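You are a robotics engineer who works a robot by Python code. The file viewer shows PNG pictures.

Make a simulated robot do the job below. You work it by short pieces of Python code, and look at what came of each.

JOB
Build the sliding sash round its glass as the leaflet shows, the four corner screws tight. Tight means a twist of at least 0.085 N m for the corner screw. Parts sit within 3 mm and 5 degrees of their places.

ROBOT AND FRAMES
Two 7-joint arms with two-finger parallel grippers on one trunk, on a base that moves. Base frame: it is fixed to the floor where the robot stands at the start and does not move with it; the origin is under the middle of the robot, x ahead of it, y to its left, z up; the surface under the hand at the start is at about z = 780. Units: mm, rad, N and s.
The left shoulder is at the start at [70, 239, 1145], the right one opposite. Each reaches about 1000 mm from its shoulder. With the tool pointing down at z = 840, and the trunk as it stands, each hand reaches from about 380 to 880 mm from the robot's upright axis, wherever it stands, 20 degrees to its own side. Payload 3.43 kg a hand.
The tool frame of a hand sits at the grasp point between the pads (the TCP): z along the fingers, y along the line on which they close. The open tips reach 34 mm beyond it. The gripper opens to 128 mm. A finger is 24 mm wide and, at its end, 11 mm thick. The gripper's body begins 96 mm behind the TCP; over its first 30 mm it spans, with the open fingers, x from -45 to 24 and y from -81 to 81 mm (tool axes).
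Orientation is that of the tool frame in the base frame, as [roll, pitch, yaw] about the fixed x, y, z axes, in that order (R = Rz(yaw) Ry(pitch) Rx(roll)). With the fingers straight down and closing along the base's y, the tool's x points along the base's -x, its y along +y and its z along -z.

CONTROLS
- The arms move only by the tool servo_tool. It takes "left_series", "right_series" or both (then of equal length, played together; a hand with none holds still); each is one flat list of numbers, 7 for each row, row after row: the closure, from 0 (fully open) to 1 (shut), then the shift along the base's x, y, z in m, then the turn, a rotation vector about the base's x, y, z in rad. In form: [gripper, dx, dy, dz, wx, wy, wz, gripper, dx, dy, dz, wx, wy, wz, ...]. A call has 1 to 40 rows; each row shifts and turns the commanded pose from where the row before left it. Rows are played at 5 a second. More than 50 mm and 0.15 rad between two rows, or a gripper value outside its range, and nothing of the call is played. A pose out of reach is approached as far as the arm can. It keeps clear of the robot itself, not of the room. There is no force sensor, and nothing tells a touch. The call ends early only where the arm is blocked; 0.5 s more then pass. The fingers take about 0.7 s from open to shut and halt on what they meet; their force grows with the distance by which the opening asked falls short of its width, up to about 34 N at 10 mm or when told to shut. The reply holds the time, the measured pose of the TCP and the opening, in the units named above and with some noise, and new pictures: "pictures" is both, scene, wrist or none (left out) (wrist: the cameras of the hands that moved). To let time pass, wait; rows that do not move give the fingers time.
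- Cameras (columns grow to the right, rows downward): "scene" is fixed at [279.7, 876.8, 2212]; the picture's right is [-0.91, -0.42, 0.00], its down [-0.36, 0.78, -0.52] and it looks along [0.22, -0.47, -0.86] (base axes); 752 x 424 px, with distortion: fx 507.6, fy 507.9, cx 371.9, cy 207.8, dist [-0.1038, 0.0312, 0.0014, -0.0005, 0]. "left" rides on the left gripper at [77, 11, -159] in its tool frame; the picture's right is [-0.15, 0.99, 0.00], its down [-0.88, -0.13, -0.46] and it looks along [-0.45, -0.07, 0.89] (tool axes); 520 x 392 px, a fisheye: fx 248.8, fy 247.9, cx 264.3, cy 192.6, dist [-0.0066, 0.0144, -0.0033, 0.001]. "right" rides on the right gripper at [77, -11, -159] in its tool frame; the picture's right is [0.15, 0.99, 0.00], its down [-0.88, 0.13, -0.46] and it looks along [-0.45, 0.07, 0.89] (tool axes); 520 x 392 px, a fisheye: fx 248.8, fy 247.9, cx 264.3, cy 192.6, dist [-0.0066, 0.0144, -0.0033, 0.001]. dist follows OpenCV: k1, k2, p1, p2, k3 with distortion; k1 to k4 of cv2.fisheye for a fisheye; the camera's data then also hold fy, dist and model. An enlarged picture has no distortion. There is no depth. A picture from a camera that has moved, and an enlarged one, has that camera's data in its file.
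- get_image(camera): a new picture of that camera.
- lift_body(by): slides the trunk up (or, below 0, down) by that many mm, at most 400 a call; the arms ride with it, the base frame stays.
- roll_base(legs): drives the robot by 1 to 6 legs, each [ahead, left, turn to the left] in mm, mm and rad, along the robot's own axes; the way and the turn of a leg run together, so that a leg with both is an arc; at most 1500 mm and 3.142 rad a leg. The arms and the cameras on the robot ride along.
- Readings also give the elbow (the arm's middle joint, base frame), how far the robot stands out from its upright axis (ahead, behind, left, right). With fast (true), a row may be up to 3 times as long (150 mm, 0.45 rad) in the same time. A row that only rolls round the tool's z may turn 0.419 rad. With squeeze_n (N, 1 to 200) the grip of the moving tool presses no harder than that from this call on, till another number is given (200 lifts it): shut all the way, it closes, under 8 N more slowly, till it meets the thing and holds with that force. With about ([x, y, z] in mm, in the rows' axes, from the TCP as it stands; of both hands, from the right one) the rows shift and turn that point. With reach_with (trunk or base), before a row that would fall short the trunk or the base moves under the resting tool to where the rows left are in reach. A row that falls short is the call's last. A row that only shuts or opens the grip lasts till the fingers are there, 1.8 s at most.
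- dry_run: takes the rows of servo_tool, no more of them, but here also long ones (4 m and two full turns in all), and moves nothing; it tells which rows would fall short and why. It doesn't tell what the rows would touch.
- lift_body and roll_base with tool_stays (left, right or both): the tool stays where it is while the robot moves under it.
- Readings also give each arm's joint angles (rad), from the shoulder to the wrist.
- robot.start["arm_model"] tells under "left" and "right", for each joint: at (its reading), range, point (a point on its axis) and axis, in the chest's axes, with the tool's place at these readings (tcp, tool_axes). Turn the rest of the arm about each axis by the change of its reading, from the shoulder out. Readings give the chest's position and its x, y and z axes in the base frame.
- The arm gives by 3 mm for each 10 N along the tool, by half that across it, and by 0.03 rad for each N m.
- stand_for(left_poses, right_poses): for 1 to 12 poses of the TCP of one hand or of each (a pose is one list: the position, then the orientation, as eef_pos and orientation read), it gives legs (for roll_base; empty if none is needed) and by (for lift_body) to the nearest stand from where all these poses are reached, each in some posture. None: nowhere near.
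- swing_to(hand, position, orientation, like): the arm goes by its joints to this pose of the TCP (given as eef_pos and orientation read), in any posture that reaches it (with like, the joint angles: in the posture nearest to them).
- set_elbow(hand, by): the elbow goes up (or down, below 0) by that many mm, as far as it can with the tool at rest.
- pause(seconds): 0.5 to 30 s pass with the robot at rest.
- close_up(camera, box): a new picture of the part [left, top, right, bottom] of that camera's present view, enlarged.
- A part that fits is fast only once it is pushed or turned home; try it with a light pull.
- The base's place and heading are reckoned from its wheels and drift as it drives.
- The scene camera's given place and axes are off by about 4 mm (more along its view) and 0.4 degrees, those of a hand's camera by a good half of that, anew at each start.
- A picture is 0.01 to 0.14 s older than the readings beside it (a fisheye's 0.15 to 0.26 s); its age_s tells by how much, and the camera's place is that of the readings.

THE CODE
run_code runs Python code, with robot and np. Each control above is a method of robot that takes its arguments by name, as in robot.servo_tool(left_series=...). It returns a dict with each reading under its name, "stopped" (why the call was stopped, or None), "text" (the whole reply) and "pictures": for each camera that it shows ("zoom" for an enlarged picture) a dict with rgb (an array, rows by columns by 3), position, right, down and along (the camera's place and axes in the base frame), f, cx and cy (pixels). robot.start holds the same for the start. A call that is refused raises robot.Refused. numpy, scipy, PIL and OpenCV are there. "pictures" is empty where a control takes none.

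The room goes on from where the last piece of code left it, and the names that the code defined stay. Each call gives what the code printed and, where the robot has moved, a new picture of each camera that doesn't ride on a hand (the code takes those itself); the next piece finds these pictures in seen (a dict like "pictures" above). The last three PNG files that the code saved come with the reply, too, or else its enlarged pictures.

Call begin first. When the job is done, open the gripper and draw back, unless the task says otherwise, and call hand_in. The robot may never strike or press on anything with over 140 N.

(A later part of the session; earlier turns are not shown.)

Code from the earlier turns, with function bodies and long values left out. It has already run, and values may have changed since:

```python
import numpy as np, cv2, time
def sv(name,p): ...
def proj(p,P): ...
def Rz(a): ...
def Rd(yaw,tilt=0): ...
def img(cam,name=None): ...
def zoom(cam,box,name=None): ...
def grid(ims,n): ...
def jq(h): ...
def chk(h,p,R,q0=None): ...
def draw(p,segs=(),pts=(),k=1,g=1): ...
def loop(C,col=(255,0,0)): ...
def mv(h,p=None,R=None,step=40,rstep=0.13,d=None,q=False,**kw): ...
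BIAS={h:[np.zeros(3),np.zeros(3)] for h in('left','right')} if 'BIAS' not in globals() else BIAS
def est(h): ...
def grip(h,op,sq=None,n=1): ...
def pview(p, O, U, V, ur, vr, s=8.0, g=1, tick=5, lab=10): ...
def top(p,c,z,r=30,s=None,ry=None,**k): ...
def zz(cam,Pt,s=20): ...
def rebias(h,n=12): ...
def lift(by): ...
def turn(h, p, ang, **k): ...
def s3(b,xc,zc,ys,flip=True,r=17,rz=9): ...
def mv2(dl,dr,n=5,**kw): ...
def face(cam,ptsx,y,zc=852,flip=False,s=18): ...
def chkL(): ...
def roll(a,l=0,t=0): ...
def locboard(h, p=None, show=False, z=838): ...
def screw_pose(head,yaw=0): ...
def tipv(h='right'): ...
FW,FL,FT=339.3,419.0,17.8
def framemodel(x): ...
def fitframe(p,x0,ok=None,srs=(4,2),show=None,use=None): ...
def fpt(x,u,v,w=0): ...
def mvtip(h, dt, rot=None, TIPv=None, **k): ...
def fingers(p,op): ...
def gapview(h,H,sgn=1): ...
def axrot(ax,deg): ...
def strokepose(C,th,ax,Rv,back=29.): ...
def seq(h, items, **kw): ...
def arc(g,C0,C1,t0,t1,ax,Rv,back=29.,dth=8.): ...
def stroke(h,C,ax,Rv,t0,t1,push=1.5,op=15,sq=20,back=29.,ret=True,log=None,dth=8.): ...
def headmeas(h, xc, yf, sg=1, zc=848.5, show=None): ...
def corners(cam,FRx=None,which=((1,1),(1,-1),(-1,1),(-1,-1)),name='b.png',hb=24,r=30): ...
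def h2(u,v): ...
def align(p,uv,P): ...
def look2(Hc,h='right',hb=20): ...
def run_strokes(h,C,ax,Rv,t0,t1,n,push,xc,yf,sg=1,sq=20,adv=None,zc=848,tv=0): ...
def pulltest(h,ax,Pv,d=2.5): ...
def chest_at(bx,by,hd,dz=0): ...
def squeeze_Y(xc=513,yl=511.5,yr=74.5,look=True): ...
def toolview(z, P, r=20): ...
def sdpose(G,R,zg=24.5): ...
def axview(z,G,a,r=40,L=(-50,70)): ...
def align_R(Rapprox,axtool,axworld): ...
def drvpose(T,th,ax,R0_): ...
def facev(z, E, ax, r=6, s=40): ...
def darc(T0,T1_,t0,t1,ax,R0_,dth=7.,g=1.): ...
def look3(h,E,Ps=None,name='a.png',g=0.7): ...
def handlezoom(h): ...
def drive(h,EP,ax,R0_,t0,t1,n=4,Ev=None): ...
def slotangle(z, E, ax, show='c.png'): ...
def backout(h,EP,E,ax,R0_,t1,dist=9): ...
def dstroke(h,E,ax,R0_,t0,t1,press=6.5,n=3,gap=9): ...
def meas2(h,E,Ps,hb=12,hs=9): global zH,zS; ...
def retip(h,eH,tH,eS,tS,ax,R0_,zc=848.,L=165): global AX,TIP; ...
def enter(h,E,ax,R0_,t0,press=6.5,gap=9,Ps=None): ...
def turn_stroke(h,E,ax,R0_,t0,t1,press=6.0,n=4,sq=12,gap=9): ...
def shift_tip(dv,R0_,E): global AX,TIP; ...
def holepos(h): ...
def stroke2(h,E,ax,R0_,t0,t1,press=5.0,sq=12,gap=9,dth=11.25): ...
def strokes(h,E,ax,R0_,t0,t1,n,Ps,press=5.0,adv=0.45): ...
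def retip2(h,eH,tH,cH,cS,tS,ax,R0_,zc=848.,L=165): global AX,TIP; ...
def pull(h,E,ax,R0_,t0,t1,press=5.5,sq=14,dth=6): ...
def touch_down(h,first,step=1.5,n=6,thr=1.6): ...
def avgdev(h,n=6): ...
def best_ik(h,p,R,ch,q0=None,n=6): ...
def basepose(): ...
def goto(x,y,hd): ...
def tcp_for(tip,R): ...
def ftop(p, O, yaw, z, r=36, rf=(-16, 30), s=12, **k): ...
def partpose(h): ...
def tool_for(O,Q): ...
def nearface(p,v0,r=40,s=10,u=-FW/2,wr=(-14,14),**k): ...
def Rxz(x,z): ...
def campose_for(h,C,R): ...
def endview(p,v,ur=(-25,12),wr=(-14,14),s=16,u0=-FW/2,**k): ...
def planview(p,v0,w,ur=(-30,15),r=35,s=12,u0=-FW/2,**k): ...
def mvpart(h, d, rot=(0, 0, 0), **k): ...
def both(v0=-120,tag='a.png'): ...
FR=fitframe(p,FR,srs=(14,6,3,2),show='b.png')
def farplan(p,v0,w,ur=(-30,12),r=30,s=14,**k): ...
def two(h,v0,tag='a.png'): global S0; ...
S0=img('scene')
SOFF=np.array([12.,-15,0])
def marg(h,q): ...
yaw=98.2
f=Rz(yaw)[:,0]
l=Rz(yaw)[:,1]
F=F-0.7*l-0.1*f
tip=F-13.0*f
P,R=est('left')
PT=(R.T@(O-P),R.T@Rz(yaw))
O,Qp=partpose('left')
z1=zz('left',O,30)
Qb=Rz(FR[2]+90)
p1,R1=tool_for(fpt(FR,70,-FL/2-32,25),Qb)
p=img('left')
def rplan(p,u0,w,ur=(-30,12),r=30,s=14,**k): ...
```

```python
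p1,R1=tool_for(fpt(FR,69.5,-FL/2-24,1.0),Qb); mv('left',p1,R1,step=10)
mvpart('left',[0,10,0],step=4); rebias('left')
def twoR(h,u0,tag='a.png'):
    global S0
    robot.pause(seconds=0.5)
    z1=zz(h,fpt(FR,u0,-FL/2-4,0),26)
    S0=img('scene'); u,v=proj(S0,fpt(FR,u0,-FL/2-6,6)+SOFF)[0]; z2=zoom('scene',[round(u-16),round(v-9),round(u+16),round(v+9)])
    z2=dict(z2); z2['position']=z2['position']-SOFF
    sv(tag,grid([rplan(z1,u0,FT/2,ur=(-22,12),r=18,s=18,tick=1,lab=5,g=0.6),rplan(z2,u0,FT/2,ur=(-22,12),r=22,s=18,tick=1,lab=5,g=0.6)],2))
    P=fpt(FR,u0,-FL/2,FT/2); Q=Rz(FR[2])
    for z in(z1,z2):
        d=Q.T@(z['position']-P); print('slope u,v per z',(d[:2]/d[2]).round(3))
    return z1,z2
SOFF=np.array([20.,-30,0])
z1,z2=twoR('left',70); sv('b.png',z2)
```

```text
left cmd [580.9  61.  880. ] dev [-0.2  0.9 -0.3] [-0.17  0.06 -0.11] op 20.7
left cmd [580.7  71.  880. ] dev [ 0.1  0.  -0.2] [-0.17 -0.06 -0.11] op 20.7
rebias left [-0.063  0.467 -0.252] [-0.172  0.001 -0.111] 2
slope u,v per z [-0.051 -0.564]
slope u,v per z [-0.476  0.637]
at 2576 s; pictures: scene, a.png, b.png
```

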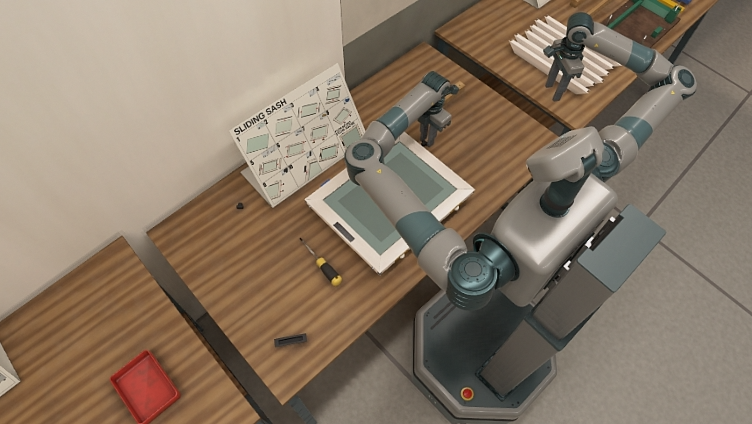

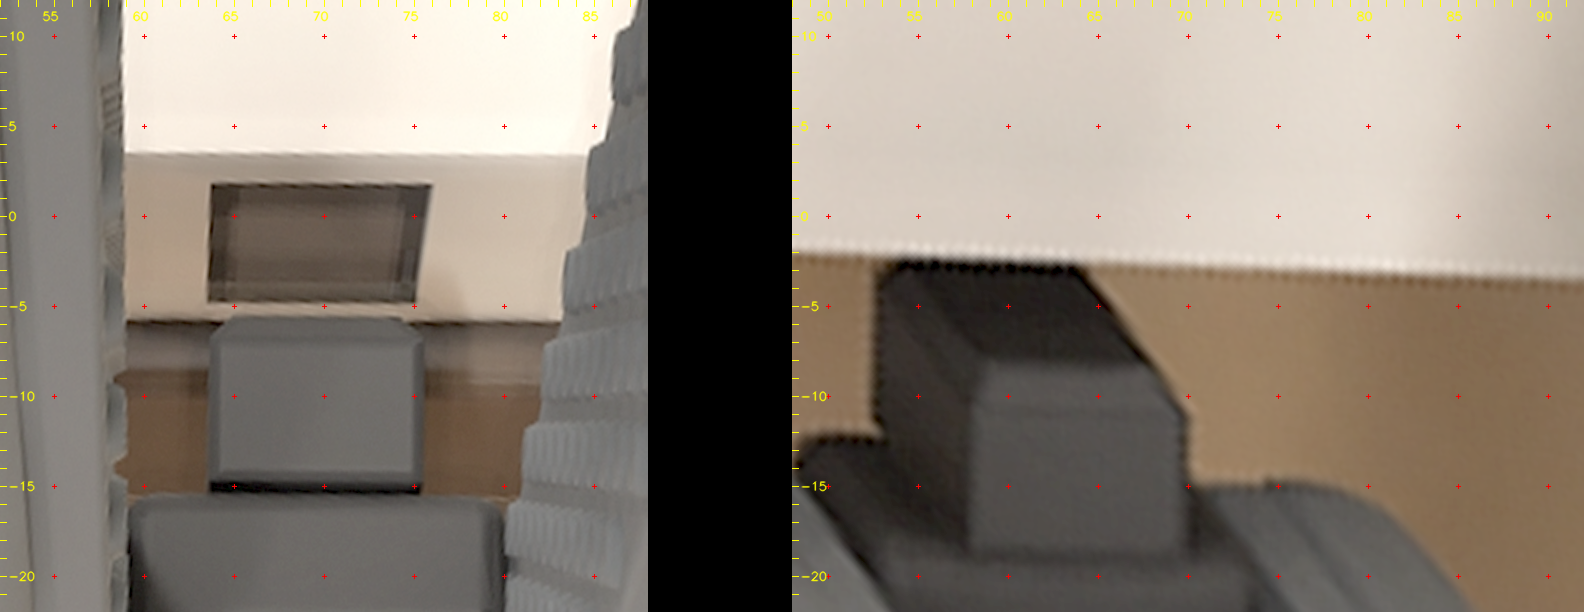

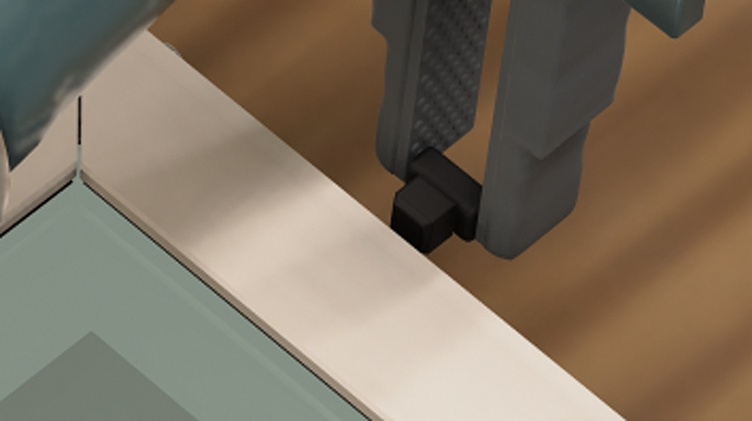

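```python
mvpart('left',[0.25,4.5,-0.3],step=2)
for i in range(3): mvpart('left',[0,2.4,0],step=1.2)
z1,z2=twoR('left',70)
```

```text
left cmd [580.7  76.  879.4] dev [ 0.4 -1.9  1. ] [ 0.   -0.06  0.  ] op 20.7
left cmd [580.7  78.4 879.4] dev [ 1.2 -0.4  1.6] [ 0.12 -0.06  0.  ] op 20.7
left cmd [580.6  80.8 879.4] dev [-0.5  0.2 -0.4] [-0.17  0.12 -0.  ] op 20.7
left cmd [580.6  83.2 879.4] dev [ 0.1  0.  -0.7] [-0.17  0.12 -0.  ] op 20.7
slope u,v per z [-0.048 -0.499]
slope u,v per z [-0.476  0.637]
at 2580 s; pictures: scene, a.png
```

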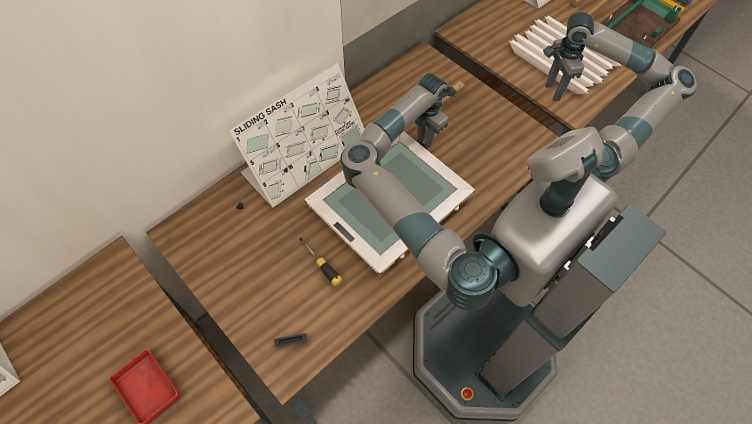

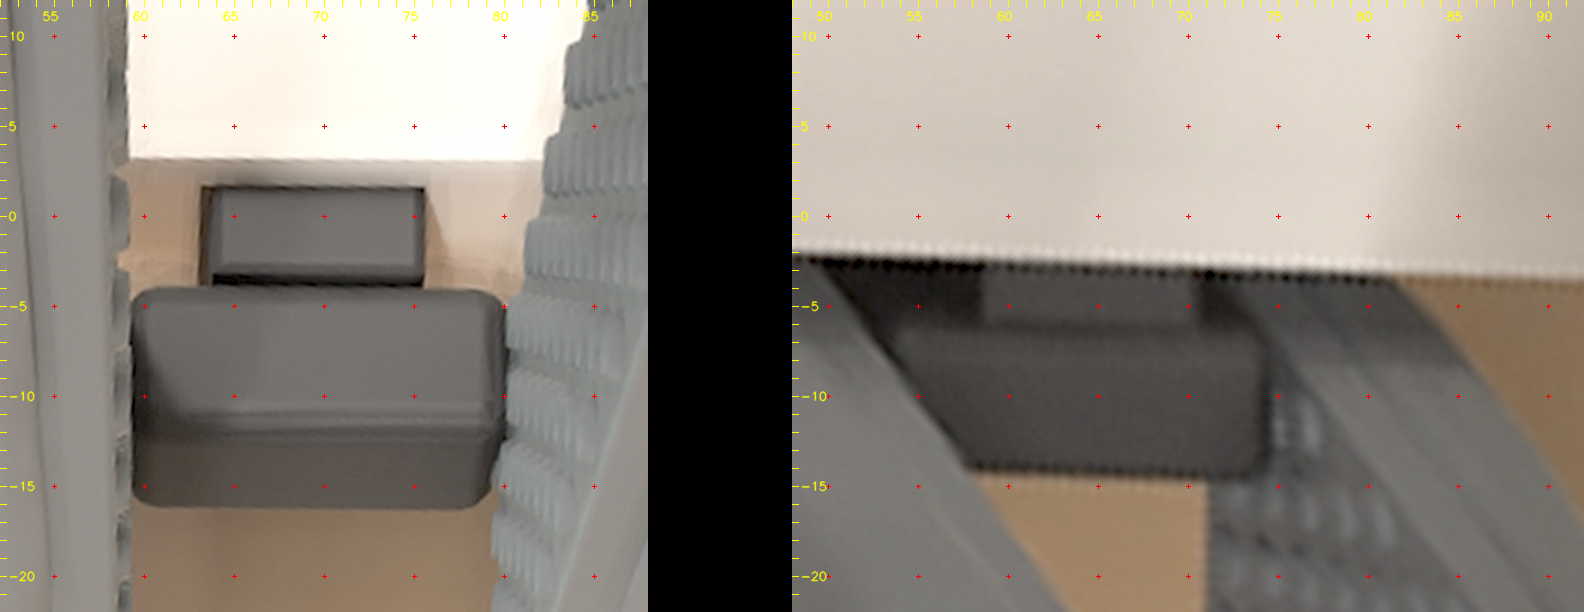

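```python
mvpart('left',[-0.2,4.4,0],step=1.2)
for i in range(3): mvpart('left',[0,1.1,0],step=1)
z1,z2=twoR('left',70,'a.png')
mvpart('left',[0,-3.3,0],step=1.5)
for i in range(3): mvpart('left',[0,-1.0,0],step=1)
z1,z2=twoR('left',70,'b.png')
```

```text
left cmd [580.3  87.6 879.4] dev [-0.1 -0.3 -1.1] [-0.06  0.18  0.06] op 20.7
left cmd [580.3  88.7 879.4] dev [ 0.  -1.1  0.1] [-0.06  0.18  0.06] op 20.7
left cmd [580.2  89.8 879.4] dev [-0.2 -1.9 -0.3] [-0.06  0.18  0.06] op 20.7
left cmd [580.2  90.9 879.4] dev [-0.2 -2.9 -0.3] [-0.4   0.04  0.06] op 20.7
slope u,v per z [-0.05  -0.463]
slope u,v per z [-0.476  0.637]
left cmd [580.3  87.6 879.4] dev [-0.1  0.4 -0.3] [-0.    0.12  0.23] op 20.7
left cmd [580.3  86.6 879.4] dev [-0.1  1.3 -0.4] [-0.    0.12  0.23] op 20.7
left cmd [580.3  85.6 879.4] dev [-0.2  2.1 -0.4] [0.17 0.12 0.06] op 20.7
left cmd [580.4  84.6 879.4] dev [ 1.   3.9 -1.1] [0.45 0.3  0.17] op 20.7
slope u,v per z [-0.039 -0.483]
slope u,v per z [-0.476  0.637]
at 2586 s; pictures: scene, a.png, b.png
```

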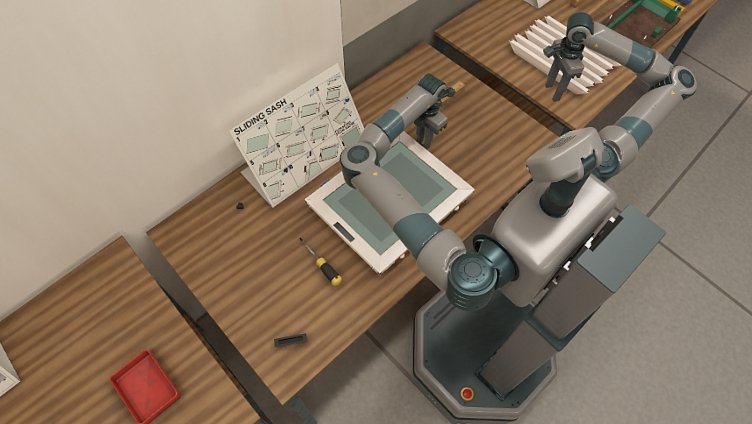

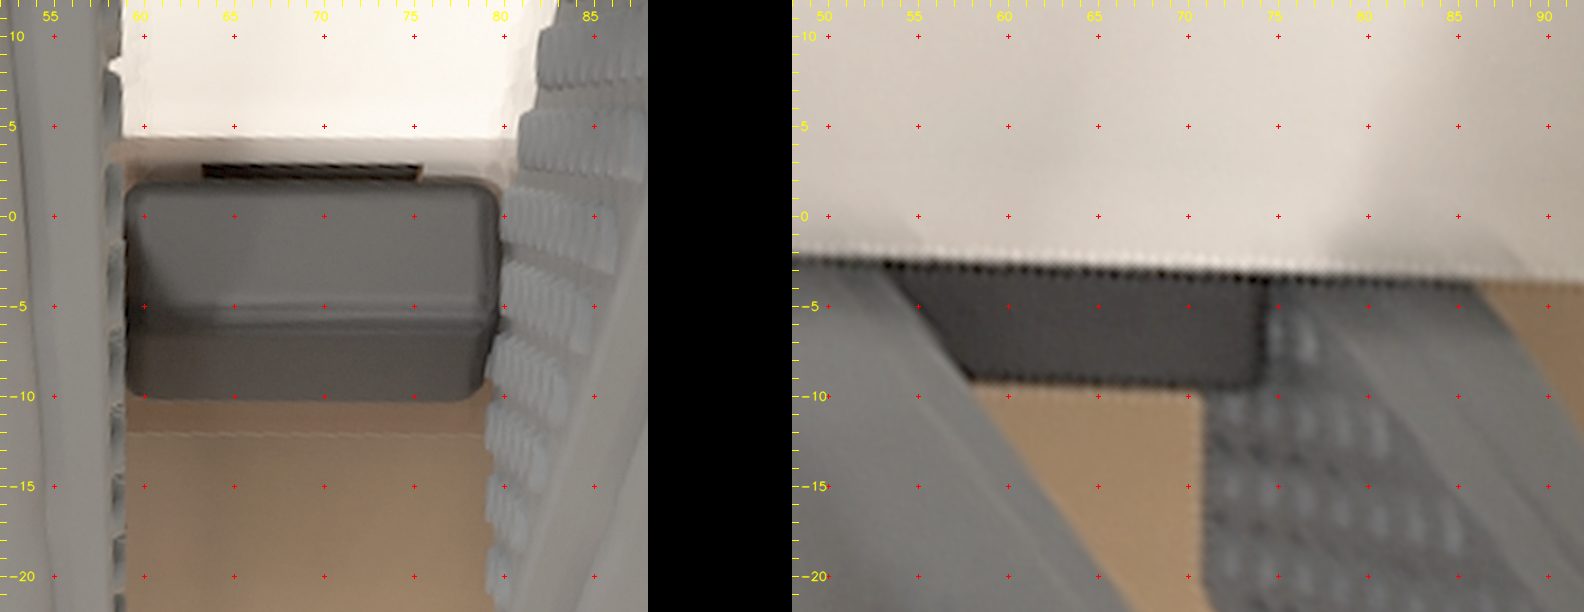

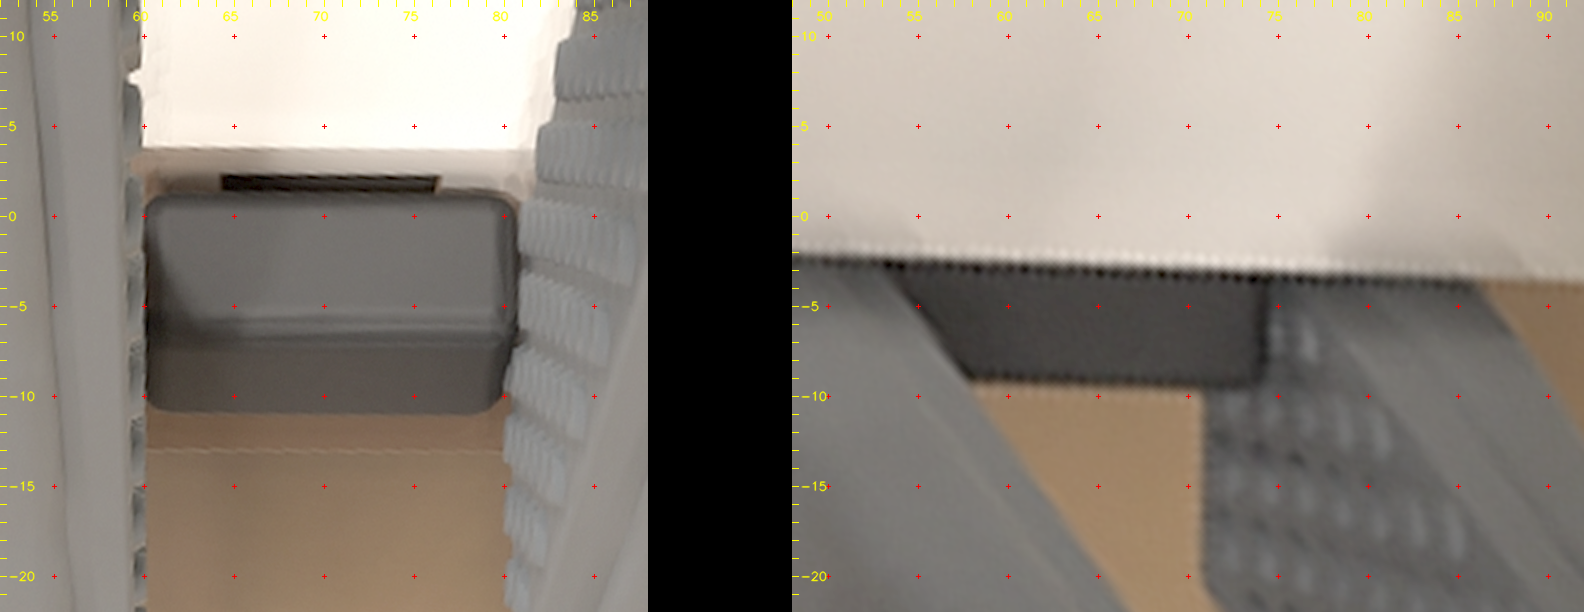

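```python
mvpart('left',[0,3.2,0],step=1.5)
grip('left',36)
mvpart('left',[0,-10,0]); mv('left',d=[0,0,110]); mv('left',[560,560,1000],Rd(180,0))
goto(22,310,0)
mv('left',[640,700,980],Rd(250,0)); mv('left',[780,700,930],Rd(312,0)); print(jq('left').round(2))
robot.pause(seconds=0.5); rebias('left')
pl=img('left'); sv('a.png',draw(pl,loop(framemodel(FR)[0]),k=2)); sv('b.png',top(pl,[820,660],791,r=80,s=4,tick=10,lab=20))
```

```text
left cmd [580.3  87.8 879.4] dev [ 1.1  0.9 -1. ] [0.17 0.12 0.23] op 20.7
left opening 36.1
left cmd [580.5  77.8 879.4] dev [0.5 0.5 1.1] [0.22 0.24 0.06] op 36.1
left cmd [580.5  77.8 989.4] dev [-0.3  1.8 -0.2] [0.22 0.18 0.11] op 36.1
left cmd [ 560.  560. 1000.] dev [1.  2.  1.1] [ 0.03  0.06 -0.06] op 36.1
(array([ 24.539, 303.657]), np.float64(0.11408268259413035)) None [ 562.  643. 1001.] [ 382. -218. 1019.]
left cmd [640. 700. 980.] dev [0.9 1.4 0. ] [-0.    0.16  0.01] op 36.1
left cmd [780. 700. 930.] dev [ 2.2  1.4 -0.4] [ 0.02 -0.11  0.07] op 36.1
[ 1.58  0.66 -1.51  1.   -1.6   1.62  2.65]
rebias left [ 0.695  1.329 -0.35 ] [0.071 0.124 0.062] 12
at 2601 s; pictures: scene, a.png, b.png
```

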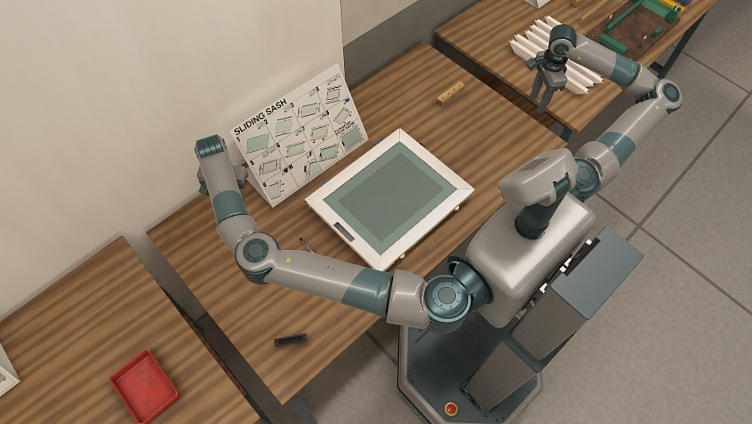

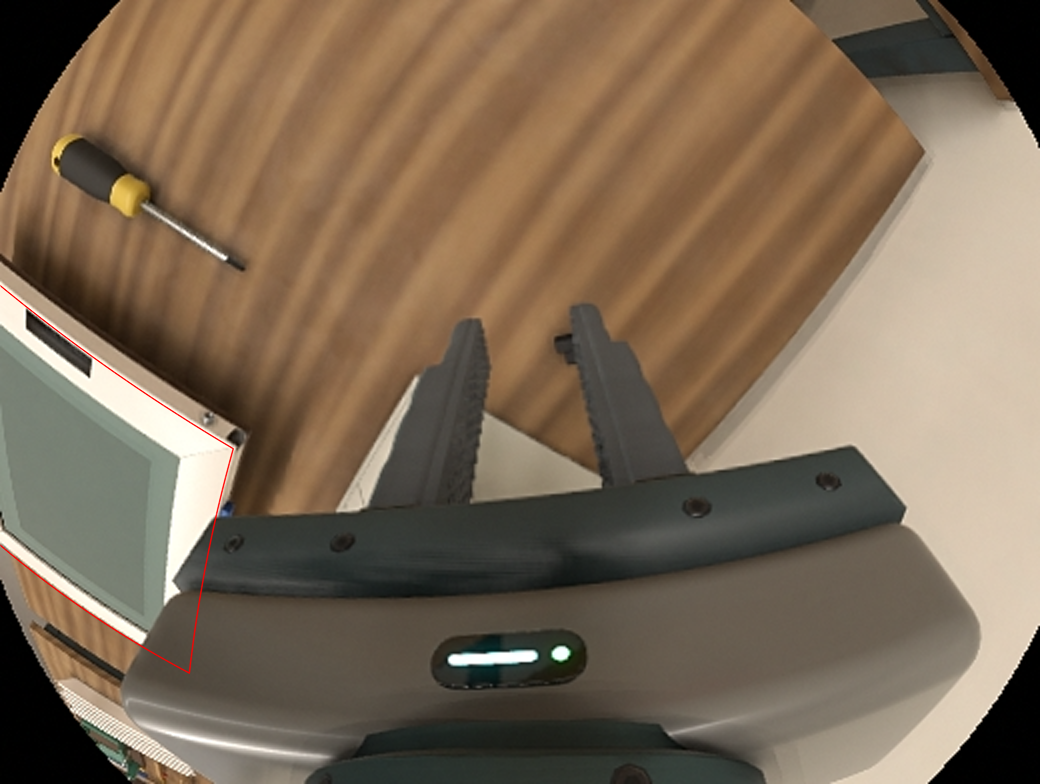

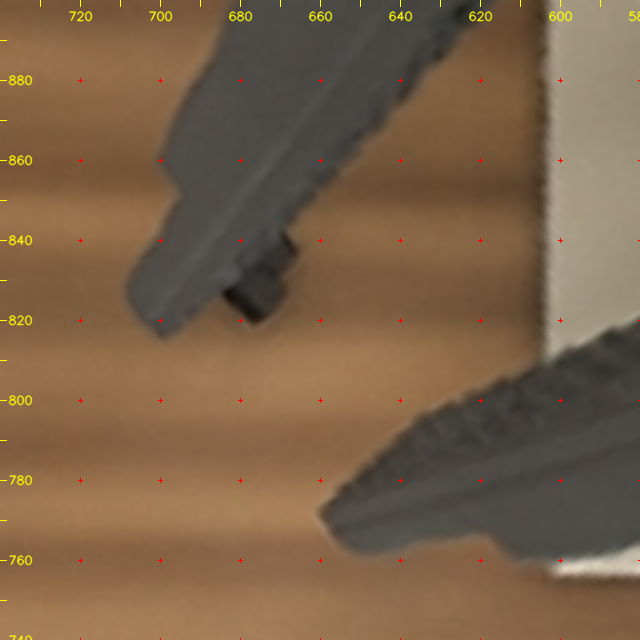

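```python
yaw=312.; F=np.array([833.,677.,0]); R=Rd(yaw,0); f=Rz(yaw)[:,0]; l=Rz(yaw)[:,1]
tip=F-13*f; tip[2]=805
chk('left',tcp_for(tip,R),R)
mv('left',tcp_for(tip+[0,0,60],R),R,step=20); mv('left',tcp_for(tip,R),R,step=15)
robot.pause(seconds=0.5); rebias('left')
z1=zz('left',[F[0],F[1],786],30)
sv('a.png',ftop(z1,F,yaw,791,r=20,rf=(-18,18),s=16,tick=1,lab=5,g=0.6))
```

```text
[ 1.465  0.451 -1.527  0.603 -1.622  1.492  2.455] err 0.0 elbow [ 488.  705. 1104.] wrist [ 824.  687. 1075.]
left cmd [824.3 686.7 899.3] dev [ 0.4  0.1 -1.4] [ 0.07  0.18 -0.05] op 36.1
left cmd [824.3 686.7 839.3] dev [ 1.9 -0.1 -0.6] [ 0.22 -0.08 -0.11] op 36.1
rebias left [ 1.147 -0.025 -1.   ] [ 0.145  0.053 -0.077] 2
at 2604 s; pictures: scene, a.png
```

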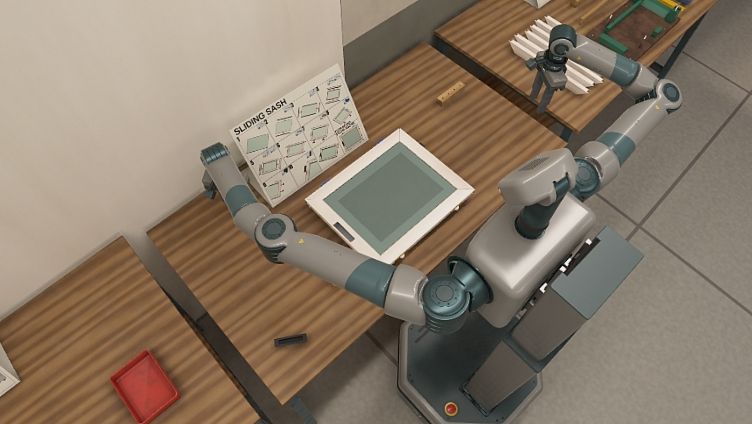

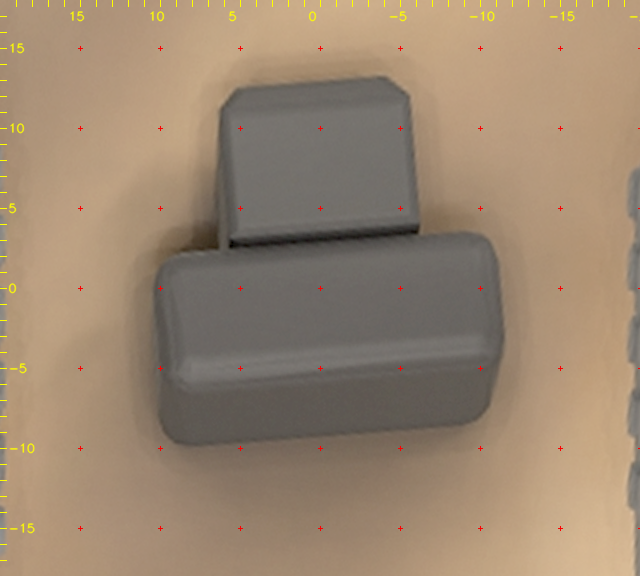

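```python
F=F+2.9*f-0.3*l; yaw=316.3; R=Rd(yaw,0); f=Rz(yaw)[:,0]; l=Rz(yaw)[:,1]
tip=F-13.0*f; tip[2]=781.8
mv('left',tcp_for(tip,R)-BIAS['left'][0]*0.5,R,step=5)
robot.pause(seconds=0.5); rebias('left')
z1=zz('left',[F[0],F[1],786],34)
sv('a.png',ftop(z1,F,yaw,est('left')[0][2]-34.3,r=25,rf=(-28,20),s=12,tick=1,lab=5,g=0.7)); print(est('left')[0])
```

```text
left cmd [825.3 683.6 816.1] dev [ 1.  -1.4  0.8] [-0.01 -0.15 -0.05] op 36.1
rebias left [ 0.977 -1.44   0.8  ] [-0.013 -0.146 -0.051] 1
[826.296 682.185 816.9  ]
at 2605 s; pictures: scene, a.png
```

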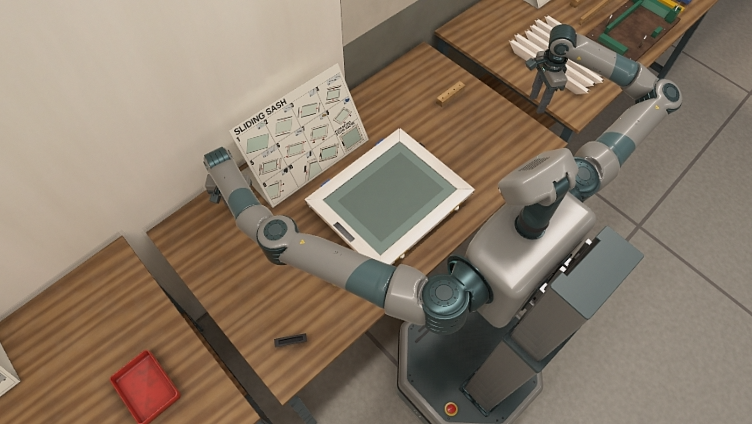

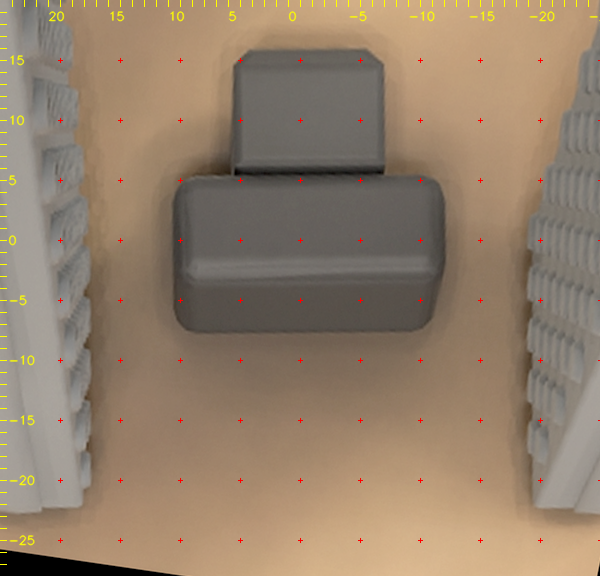

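```python
mv('left',d=-1.3*f+0.4*l+[0,0,-0.7])
grip('left',0,sq=20); robot.pause(seconds=0.5)
P,R=est('left'); print(P)
PT=(np.array([-13.5,0,31.0]),R.T@Rz(yaw))
mv('left',d=[0,0,25],step=8); mv('left',[770,710,930],step=25); robot.pause(seconds=0.5)
O,Qp=partpose('left')
z1=zz('left',O,30); sv('a.png',grid([z1,ftop(z1,O,yaw,O[2]+6,r=22,rf=(-20,20),s=13,tick=1,lab=5,g=0.6)],2))
mv('left',[640,700,990],Rd(250,0)); mv('left',[540,560,1000],Rd(170,0)); mv('left',[520,450,1000],Rd(91,0))
goto(10,226,0)
```

```text
left cmd [825.6 683.4 816.2] dev [ 0.2  1.1 -0.8] [-0.04 -0.04 -0.11] op 36.1
left opening 21.2
[825.334 683.756 816.076]
left cmd [825.6 683.4 841.2] dev [ 0.4  0.3 -0.3] [ 0.08  0.08 -0.11] op 21.2
left cmd [770. 710. 930.] dev [-1.7  0.7 -0.1] [ 0.04  0.12 -0.11] op 21.2
left cmd [640. 700. 990.] dev [-0.6  0.3  1.2] [-0.24  0.18  0.13] op 21.2
left cmd [ 540.  560. 1000.] dev [0.4 0.9 1.5] [-0.03  0.35  0.2 ] op 21.2
left cmd [ 520.  450. 1000.] dev [-0.2 -0.4 -1. ] [0.46 0.16 0.42] op 21.2
(array([  6.509, 235.106]), np.float64(-0.05780465594511597)) None [504. 375. 999.] [ 366. -295. 1020.]
at 2621 s; pictures: scene, a.png
```

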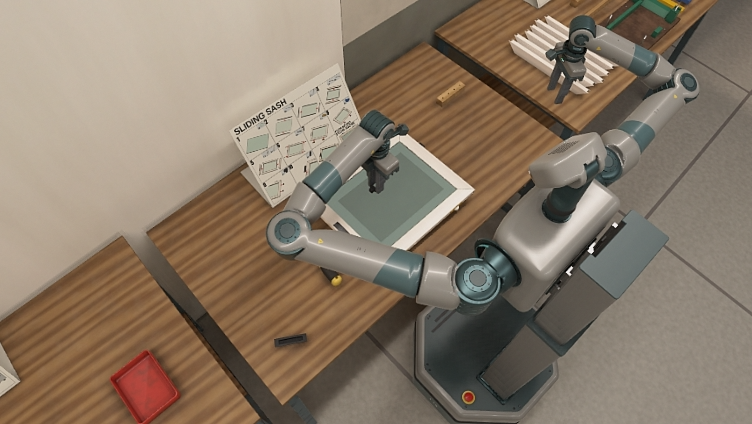

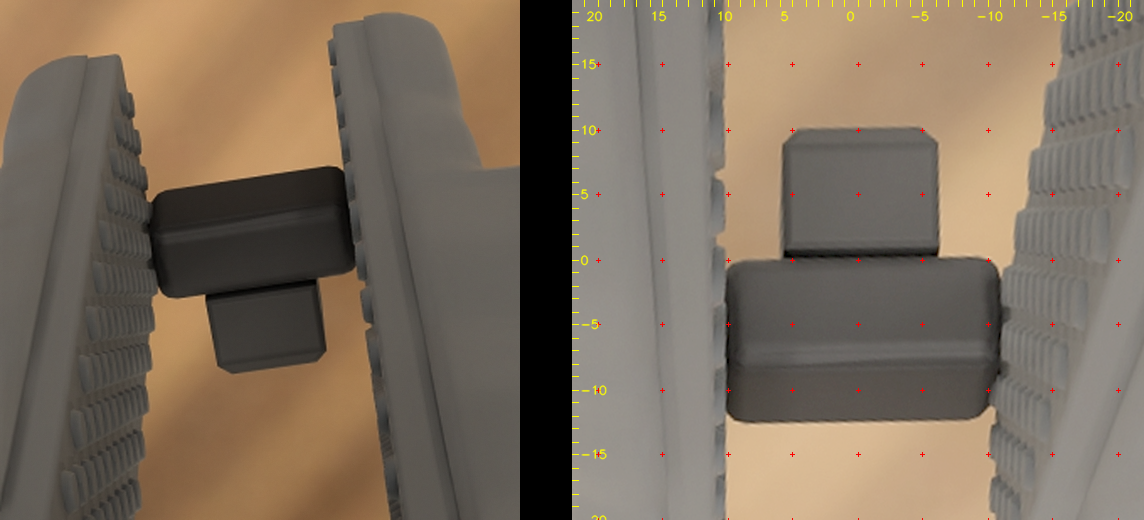

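```python
Qb=Rz(FR[2]+90-0.5)
p1,R1=tool_for(fpt(FR,-70,-FL/2-34,70),Qb); chk('left',p1,R1); mv('left',p1,R1)
p1,R1=tool_for(fpt(FR,-70,-FL/2-32,20),Qb); mv('left',p1,R1,step=15)
robot.pause(seconds=0.5); rebias('left')
p=img('left'); sv('a.png',draw(p,loop(framemodel(FR)[0]),k=2))
sv('b.png',rplan(p,0,6.5,ur=(-40,20),r=180,s=3,tick=10,lab=20))
```

```text
[ 1.588 -0.131 -1.479  1.696 -1.541  1.657  0.27 ] err 0.0 elbow [ 496.  381. 1155.] wrist [ 442.   49. 1185.]
left cmd [441.8  48.6 948.7] dev [1.1 0.4 0.6] [ 0.32 -0.14 -0.18] op 21.2
left cmd [441.7  50.6 898.7] dev [-0.2 -1.3  0.8] [ 0.08  0.1  -0.12] op 21.2
rebias left [-0.181  0.384 -0.1  ] [ 0.038  0.122 -0.115] 9
at 2625 s; pictures: scene, a.png, b.png
```

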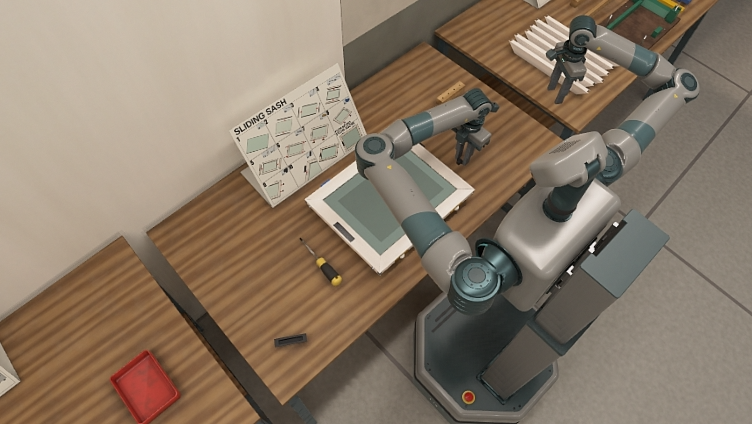

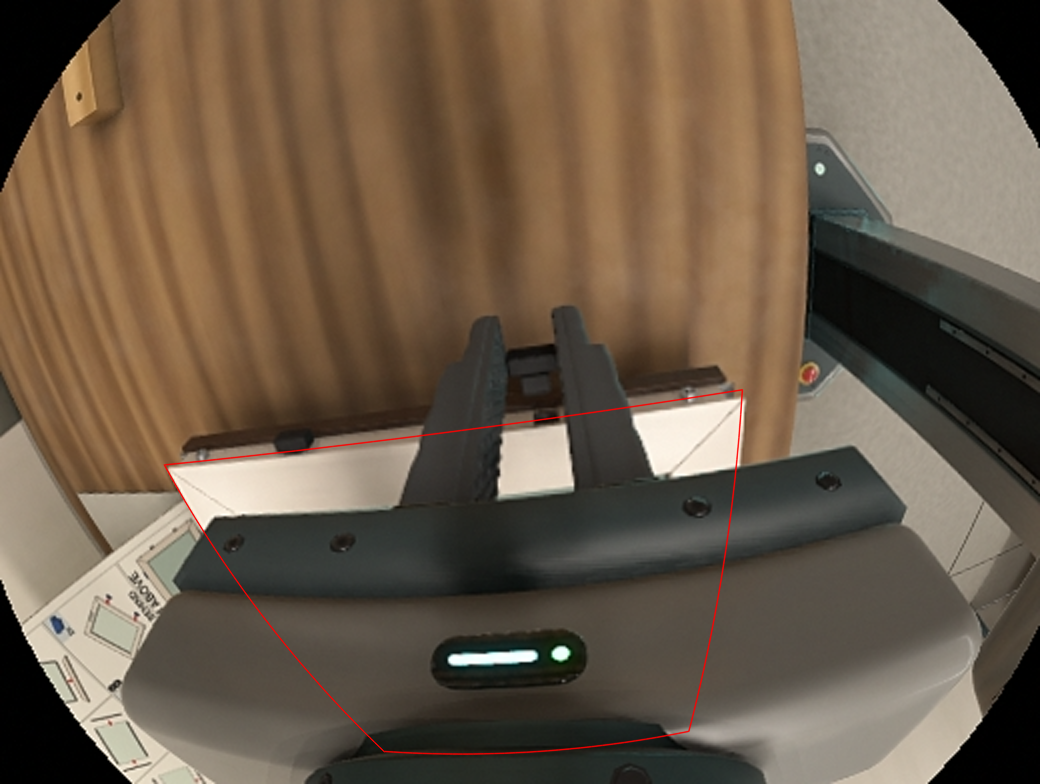

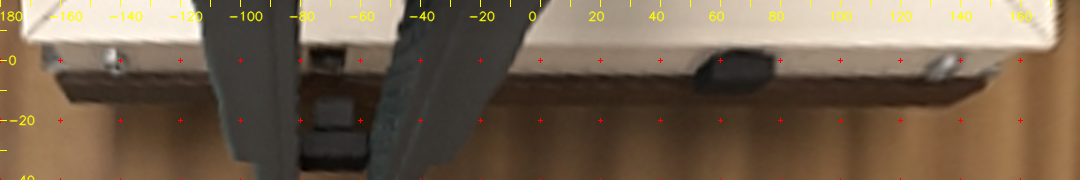

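```python
p1,R1=tool_for(fpt(FR,-71,-FL/2-22,0.7),Qb); mv('left',p1,R1,step=10)
mvpart('left',[0,9,0],step=4); rebias('left')
z1,z2=twoR('left',-70)
```

```text
left cmd [440.5  60.6 879.4] dev [ 0.3 -0.5 -0.1] [ 0.09 -0.01 -0.12] op 21.2
left cmd [440.3  69.6 879.4] dev [ 0.9 -1.9  0.8] [-0.03 -0.01 -0.12] op 21.2
rebias left [ 0.586 -1.182  0.313] [ 0.029 -0.014 -0.123] 2
slope u,v per z [-0.054 -0.569]
slope u,v per z [-0.372  0.637]
at 2627 s; pictures: scene, a.png
```

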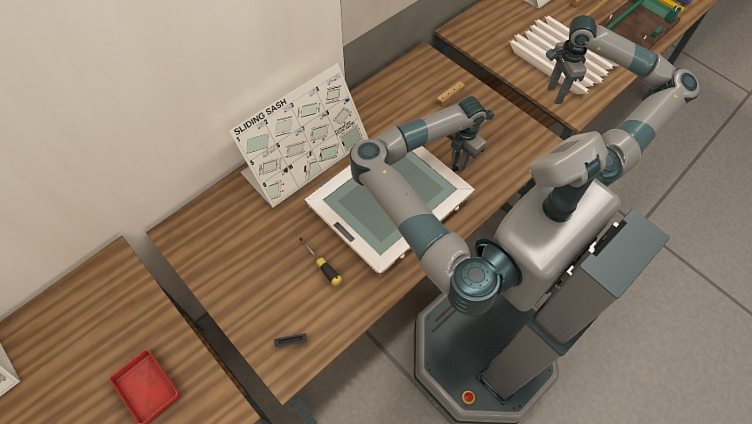

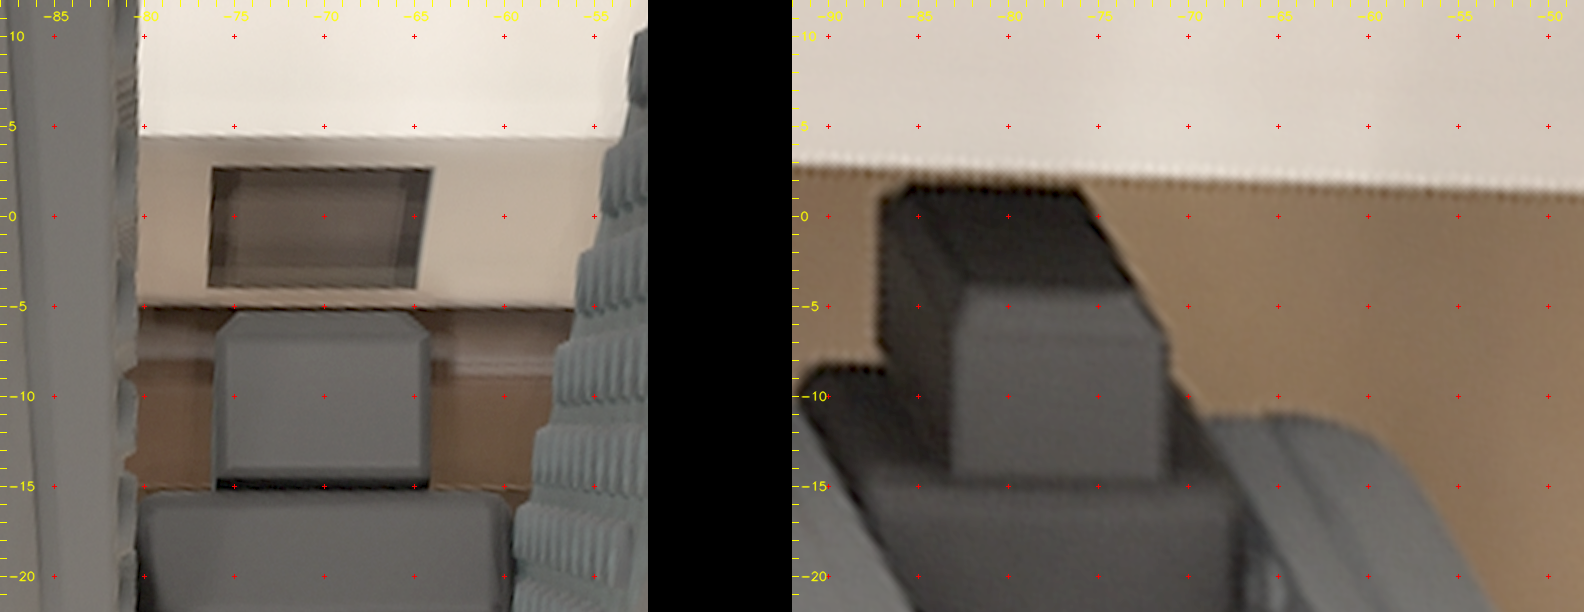

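```python
mvpart('left',[0,5.2,-0.4],step=2)
for i in range(3): mvpart('left',[0,2.4,0],step=1.2)
z1,z2=twoR('left',-70)
```

```text
left cmd [440.8  73.6 879.4] dev [ 0.7 -1.   1.1] [ 0.06  0.   -0.  ] op 21.2
left cmd [440.7  76.  879.4] dev [ 2.4 -0.5  1. ] [ 0.06  0.   -0.  ] op 21.2
left cmd [440.7  78.4 879.4] dev [ 1.  -0.1 -0.5] [-0.06  0.11  0.  ] op 21.2
left cmd [440.6  80.8 879.4] dev [ 0.2 -1.1 -1. ] [0.06 0.12 0.  ] op 21.2
slope u,v per z [-0.053 -0.508]
slope u,v per z [-0.372  0.637]
at 2632 s; pictures: scene, a.png
```

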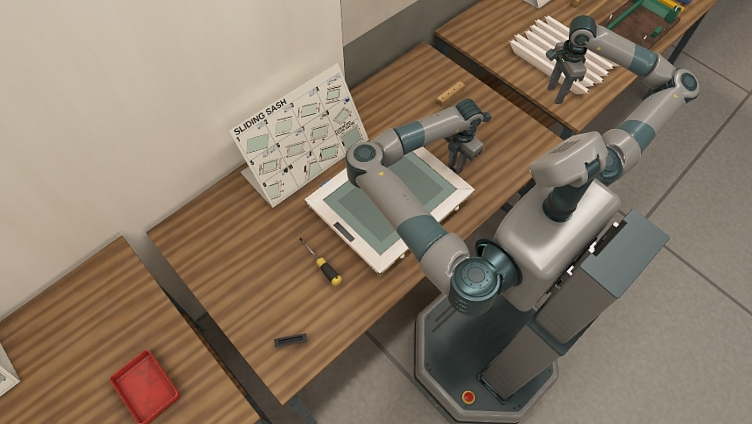

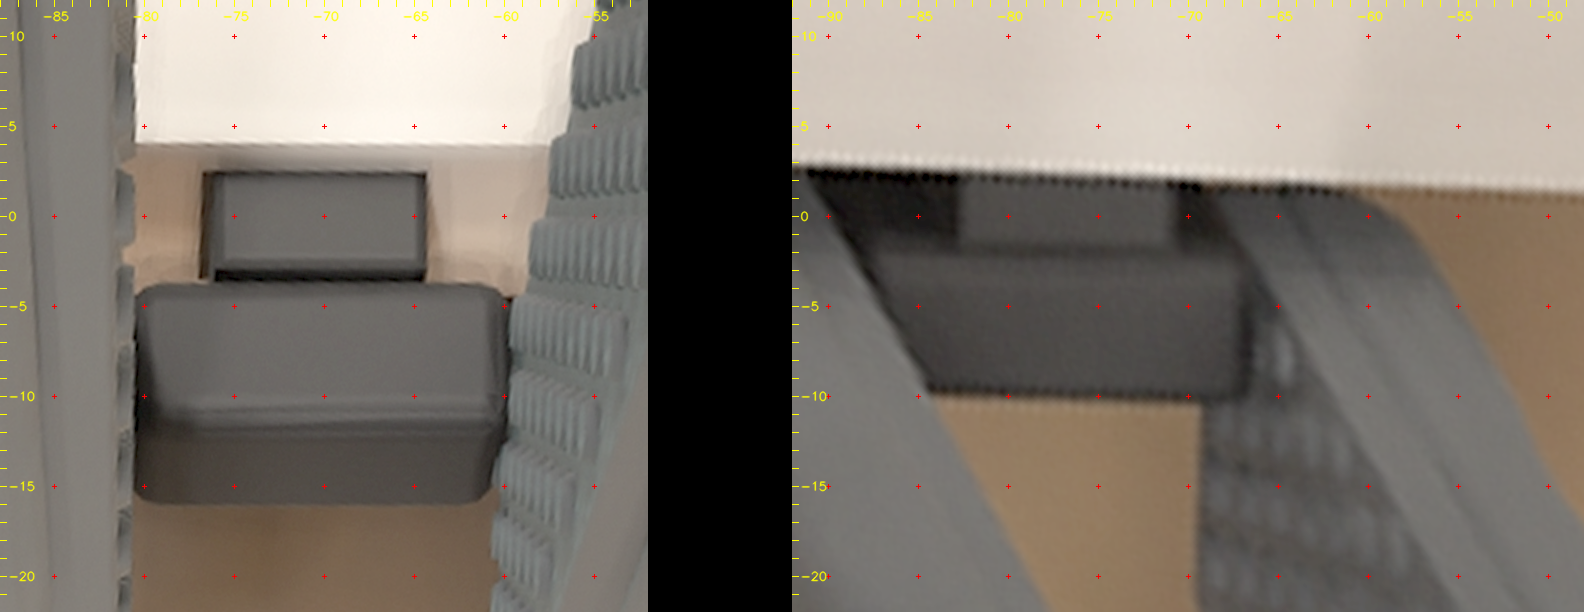

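```python
mvpart('left',[-0.2,5.1,0],step=1.2)
for i in range(3): mvpart('left',[0,1.1,0],step=1)
z1,z2=twoR('left',-70,'a.png')
mvpart('left',[0,-3.3,0],step=1.5)
for i in range(3): mvpart('left',[0,-1.0,0],step=1)
z1,z2=twoR('left',-70,'b.png')
```

```text
left cmd [440.3  85.9 879.4] dev [ 0.4 -0.2  0.6] [-0.17 -0.01 -0.06] op 21.2
left cmd [440.3  87.  879.4] dev [ 0.2 -1.3  0.1] [-0.    0.11 -0.11] op 21.2
left cmd [440.3  88.1 879.4] dev [ 0.2 -2.3  0.1] [-0.23  0.06 -0.11] op 21.2
left cmd [440.2  89.2 879.4] dev [-0.2  0.1 -0.8] [-0.4   0.11 -0.11] op 21.2
slope u,v per z [-0.056 -0.452]
slope u,v per z [-0.372  0.637]
left cmd [440.3  85.9 879.4] dev [-0.3  3.2 -0.9] [-0.    0.11 -0.11] op 21.2
left cmd [440.3  84.9 879.4] dev [-0.2  4.  -1. ] [ 0.28  0.23 -0.11] op 21.2
left cmd [440.4  83.9 879.4] dev [ 0.   3.4 -0.6] [ 0.34  0.17 -0.11] op 21.2
left cmd [440.4  82.9 879.4] dev [ 1.6  3.6 -0.2] [ 0.4   0.18 -0.11] op 21.2
slope u,v per z [-0.045 -0.479]
slope u,v per z [-0.372  0.637]
at 2638 s; pictures: scene, a.png, b.png
```

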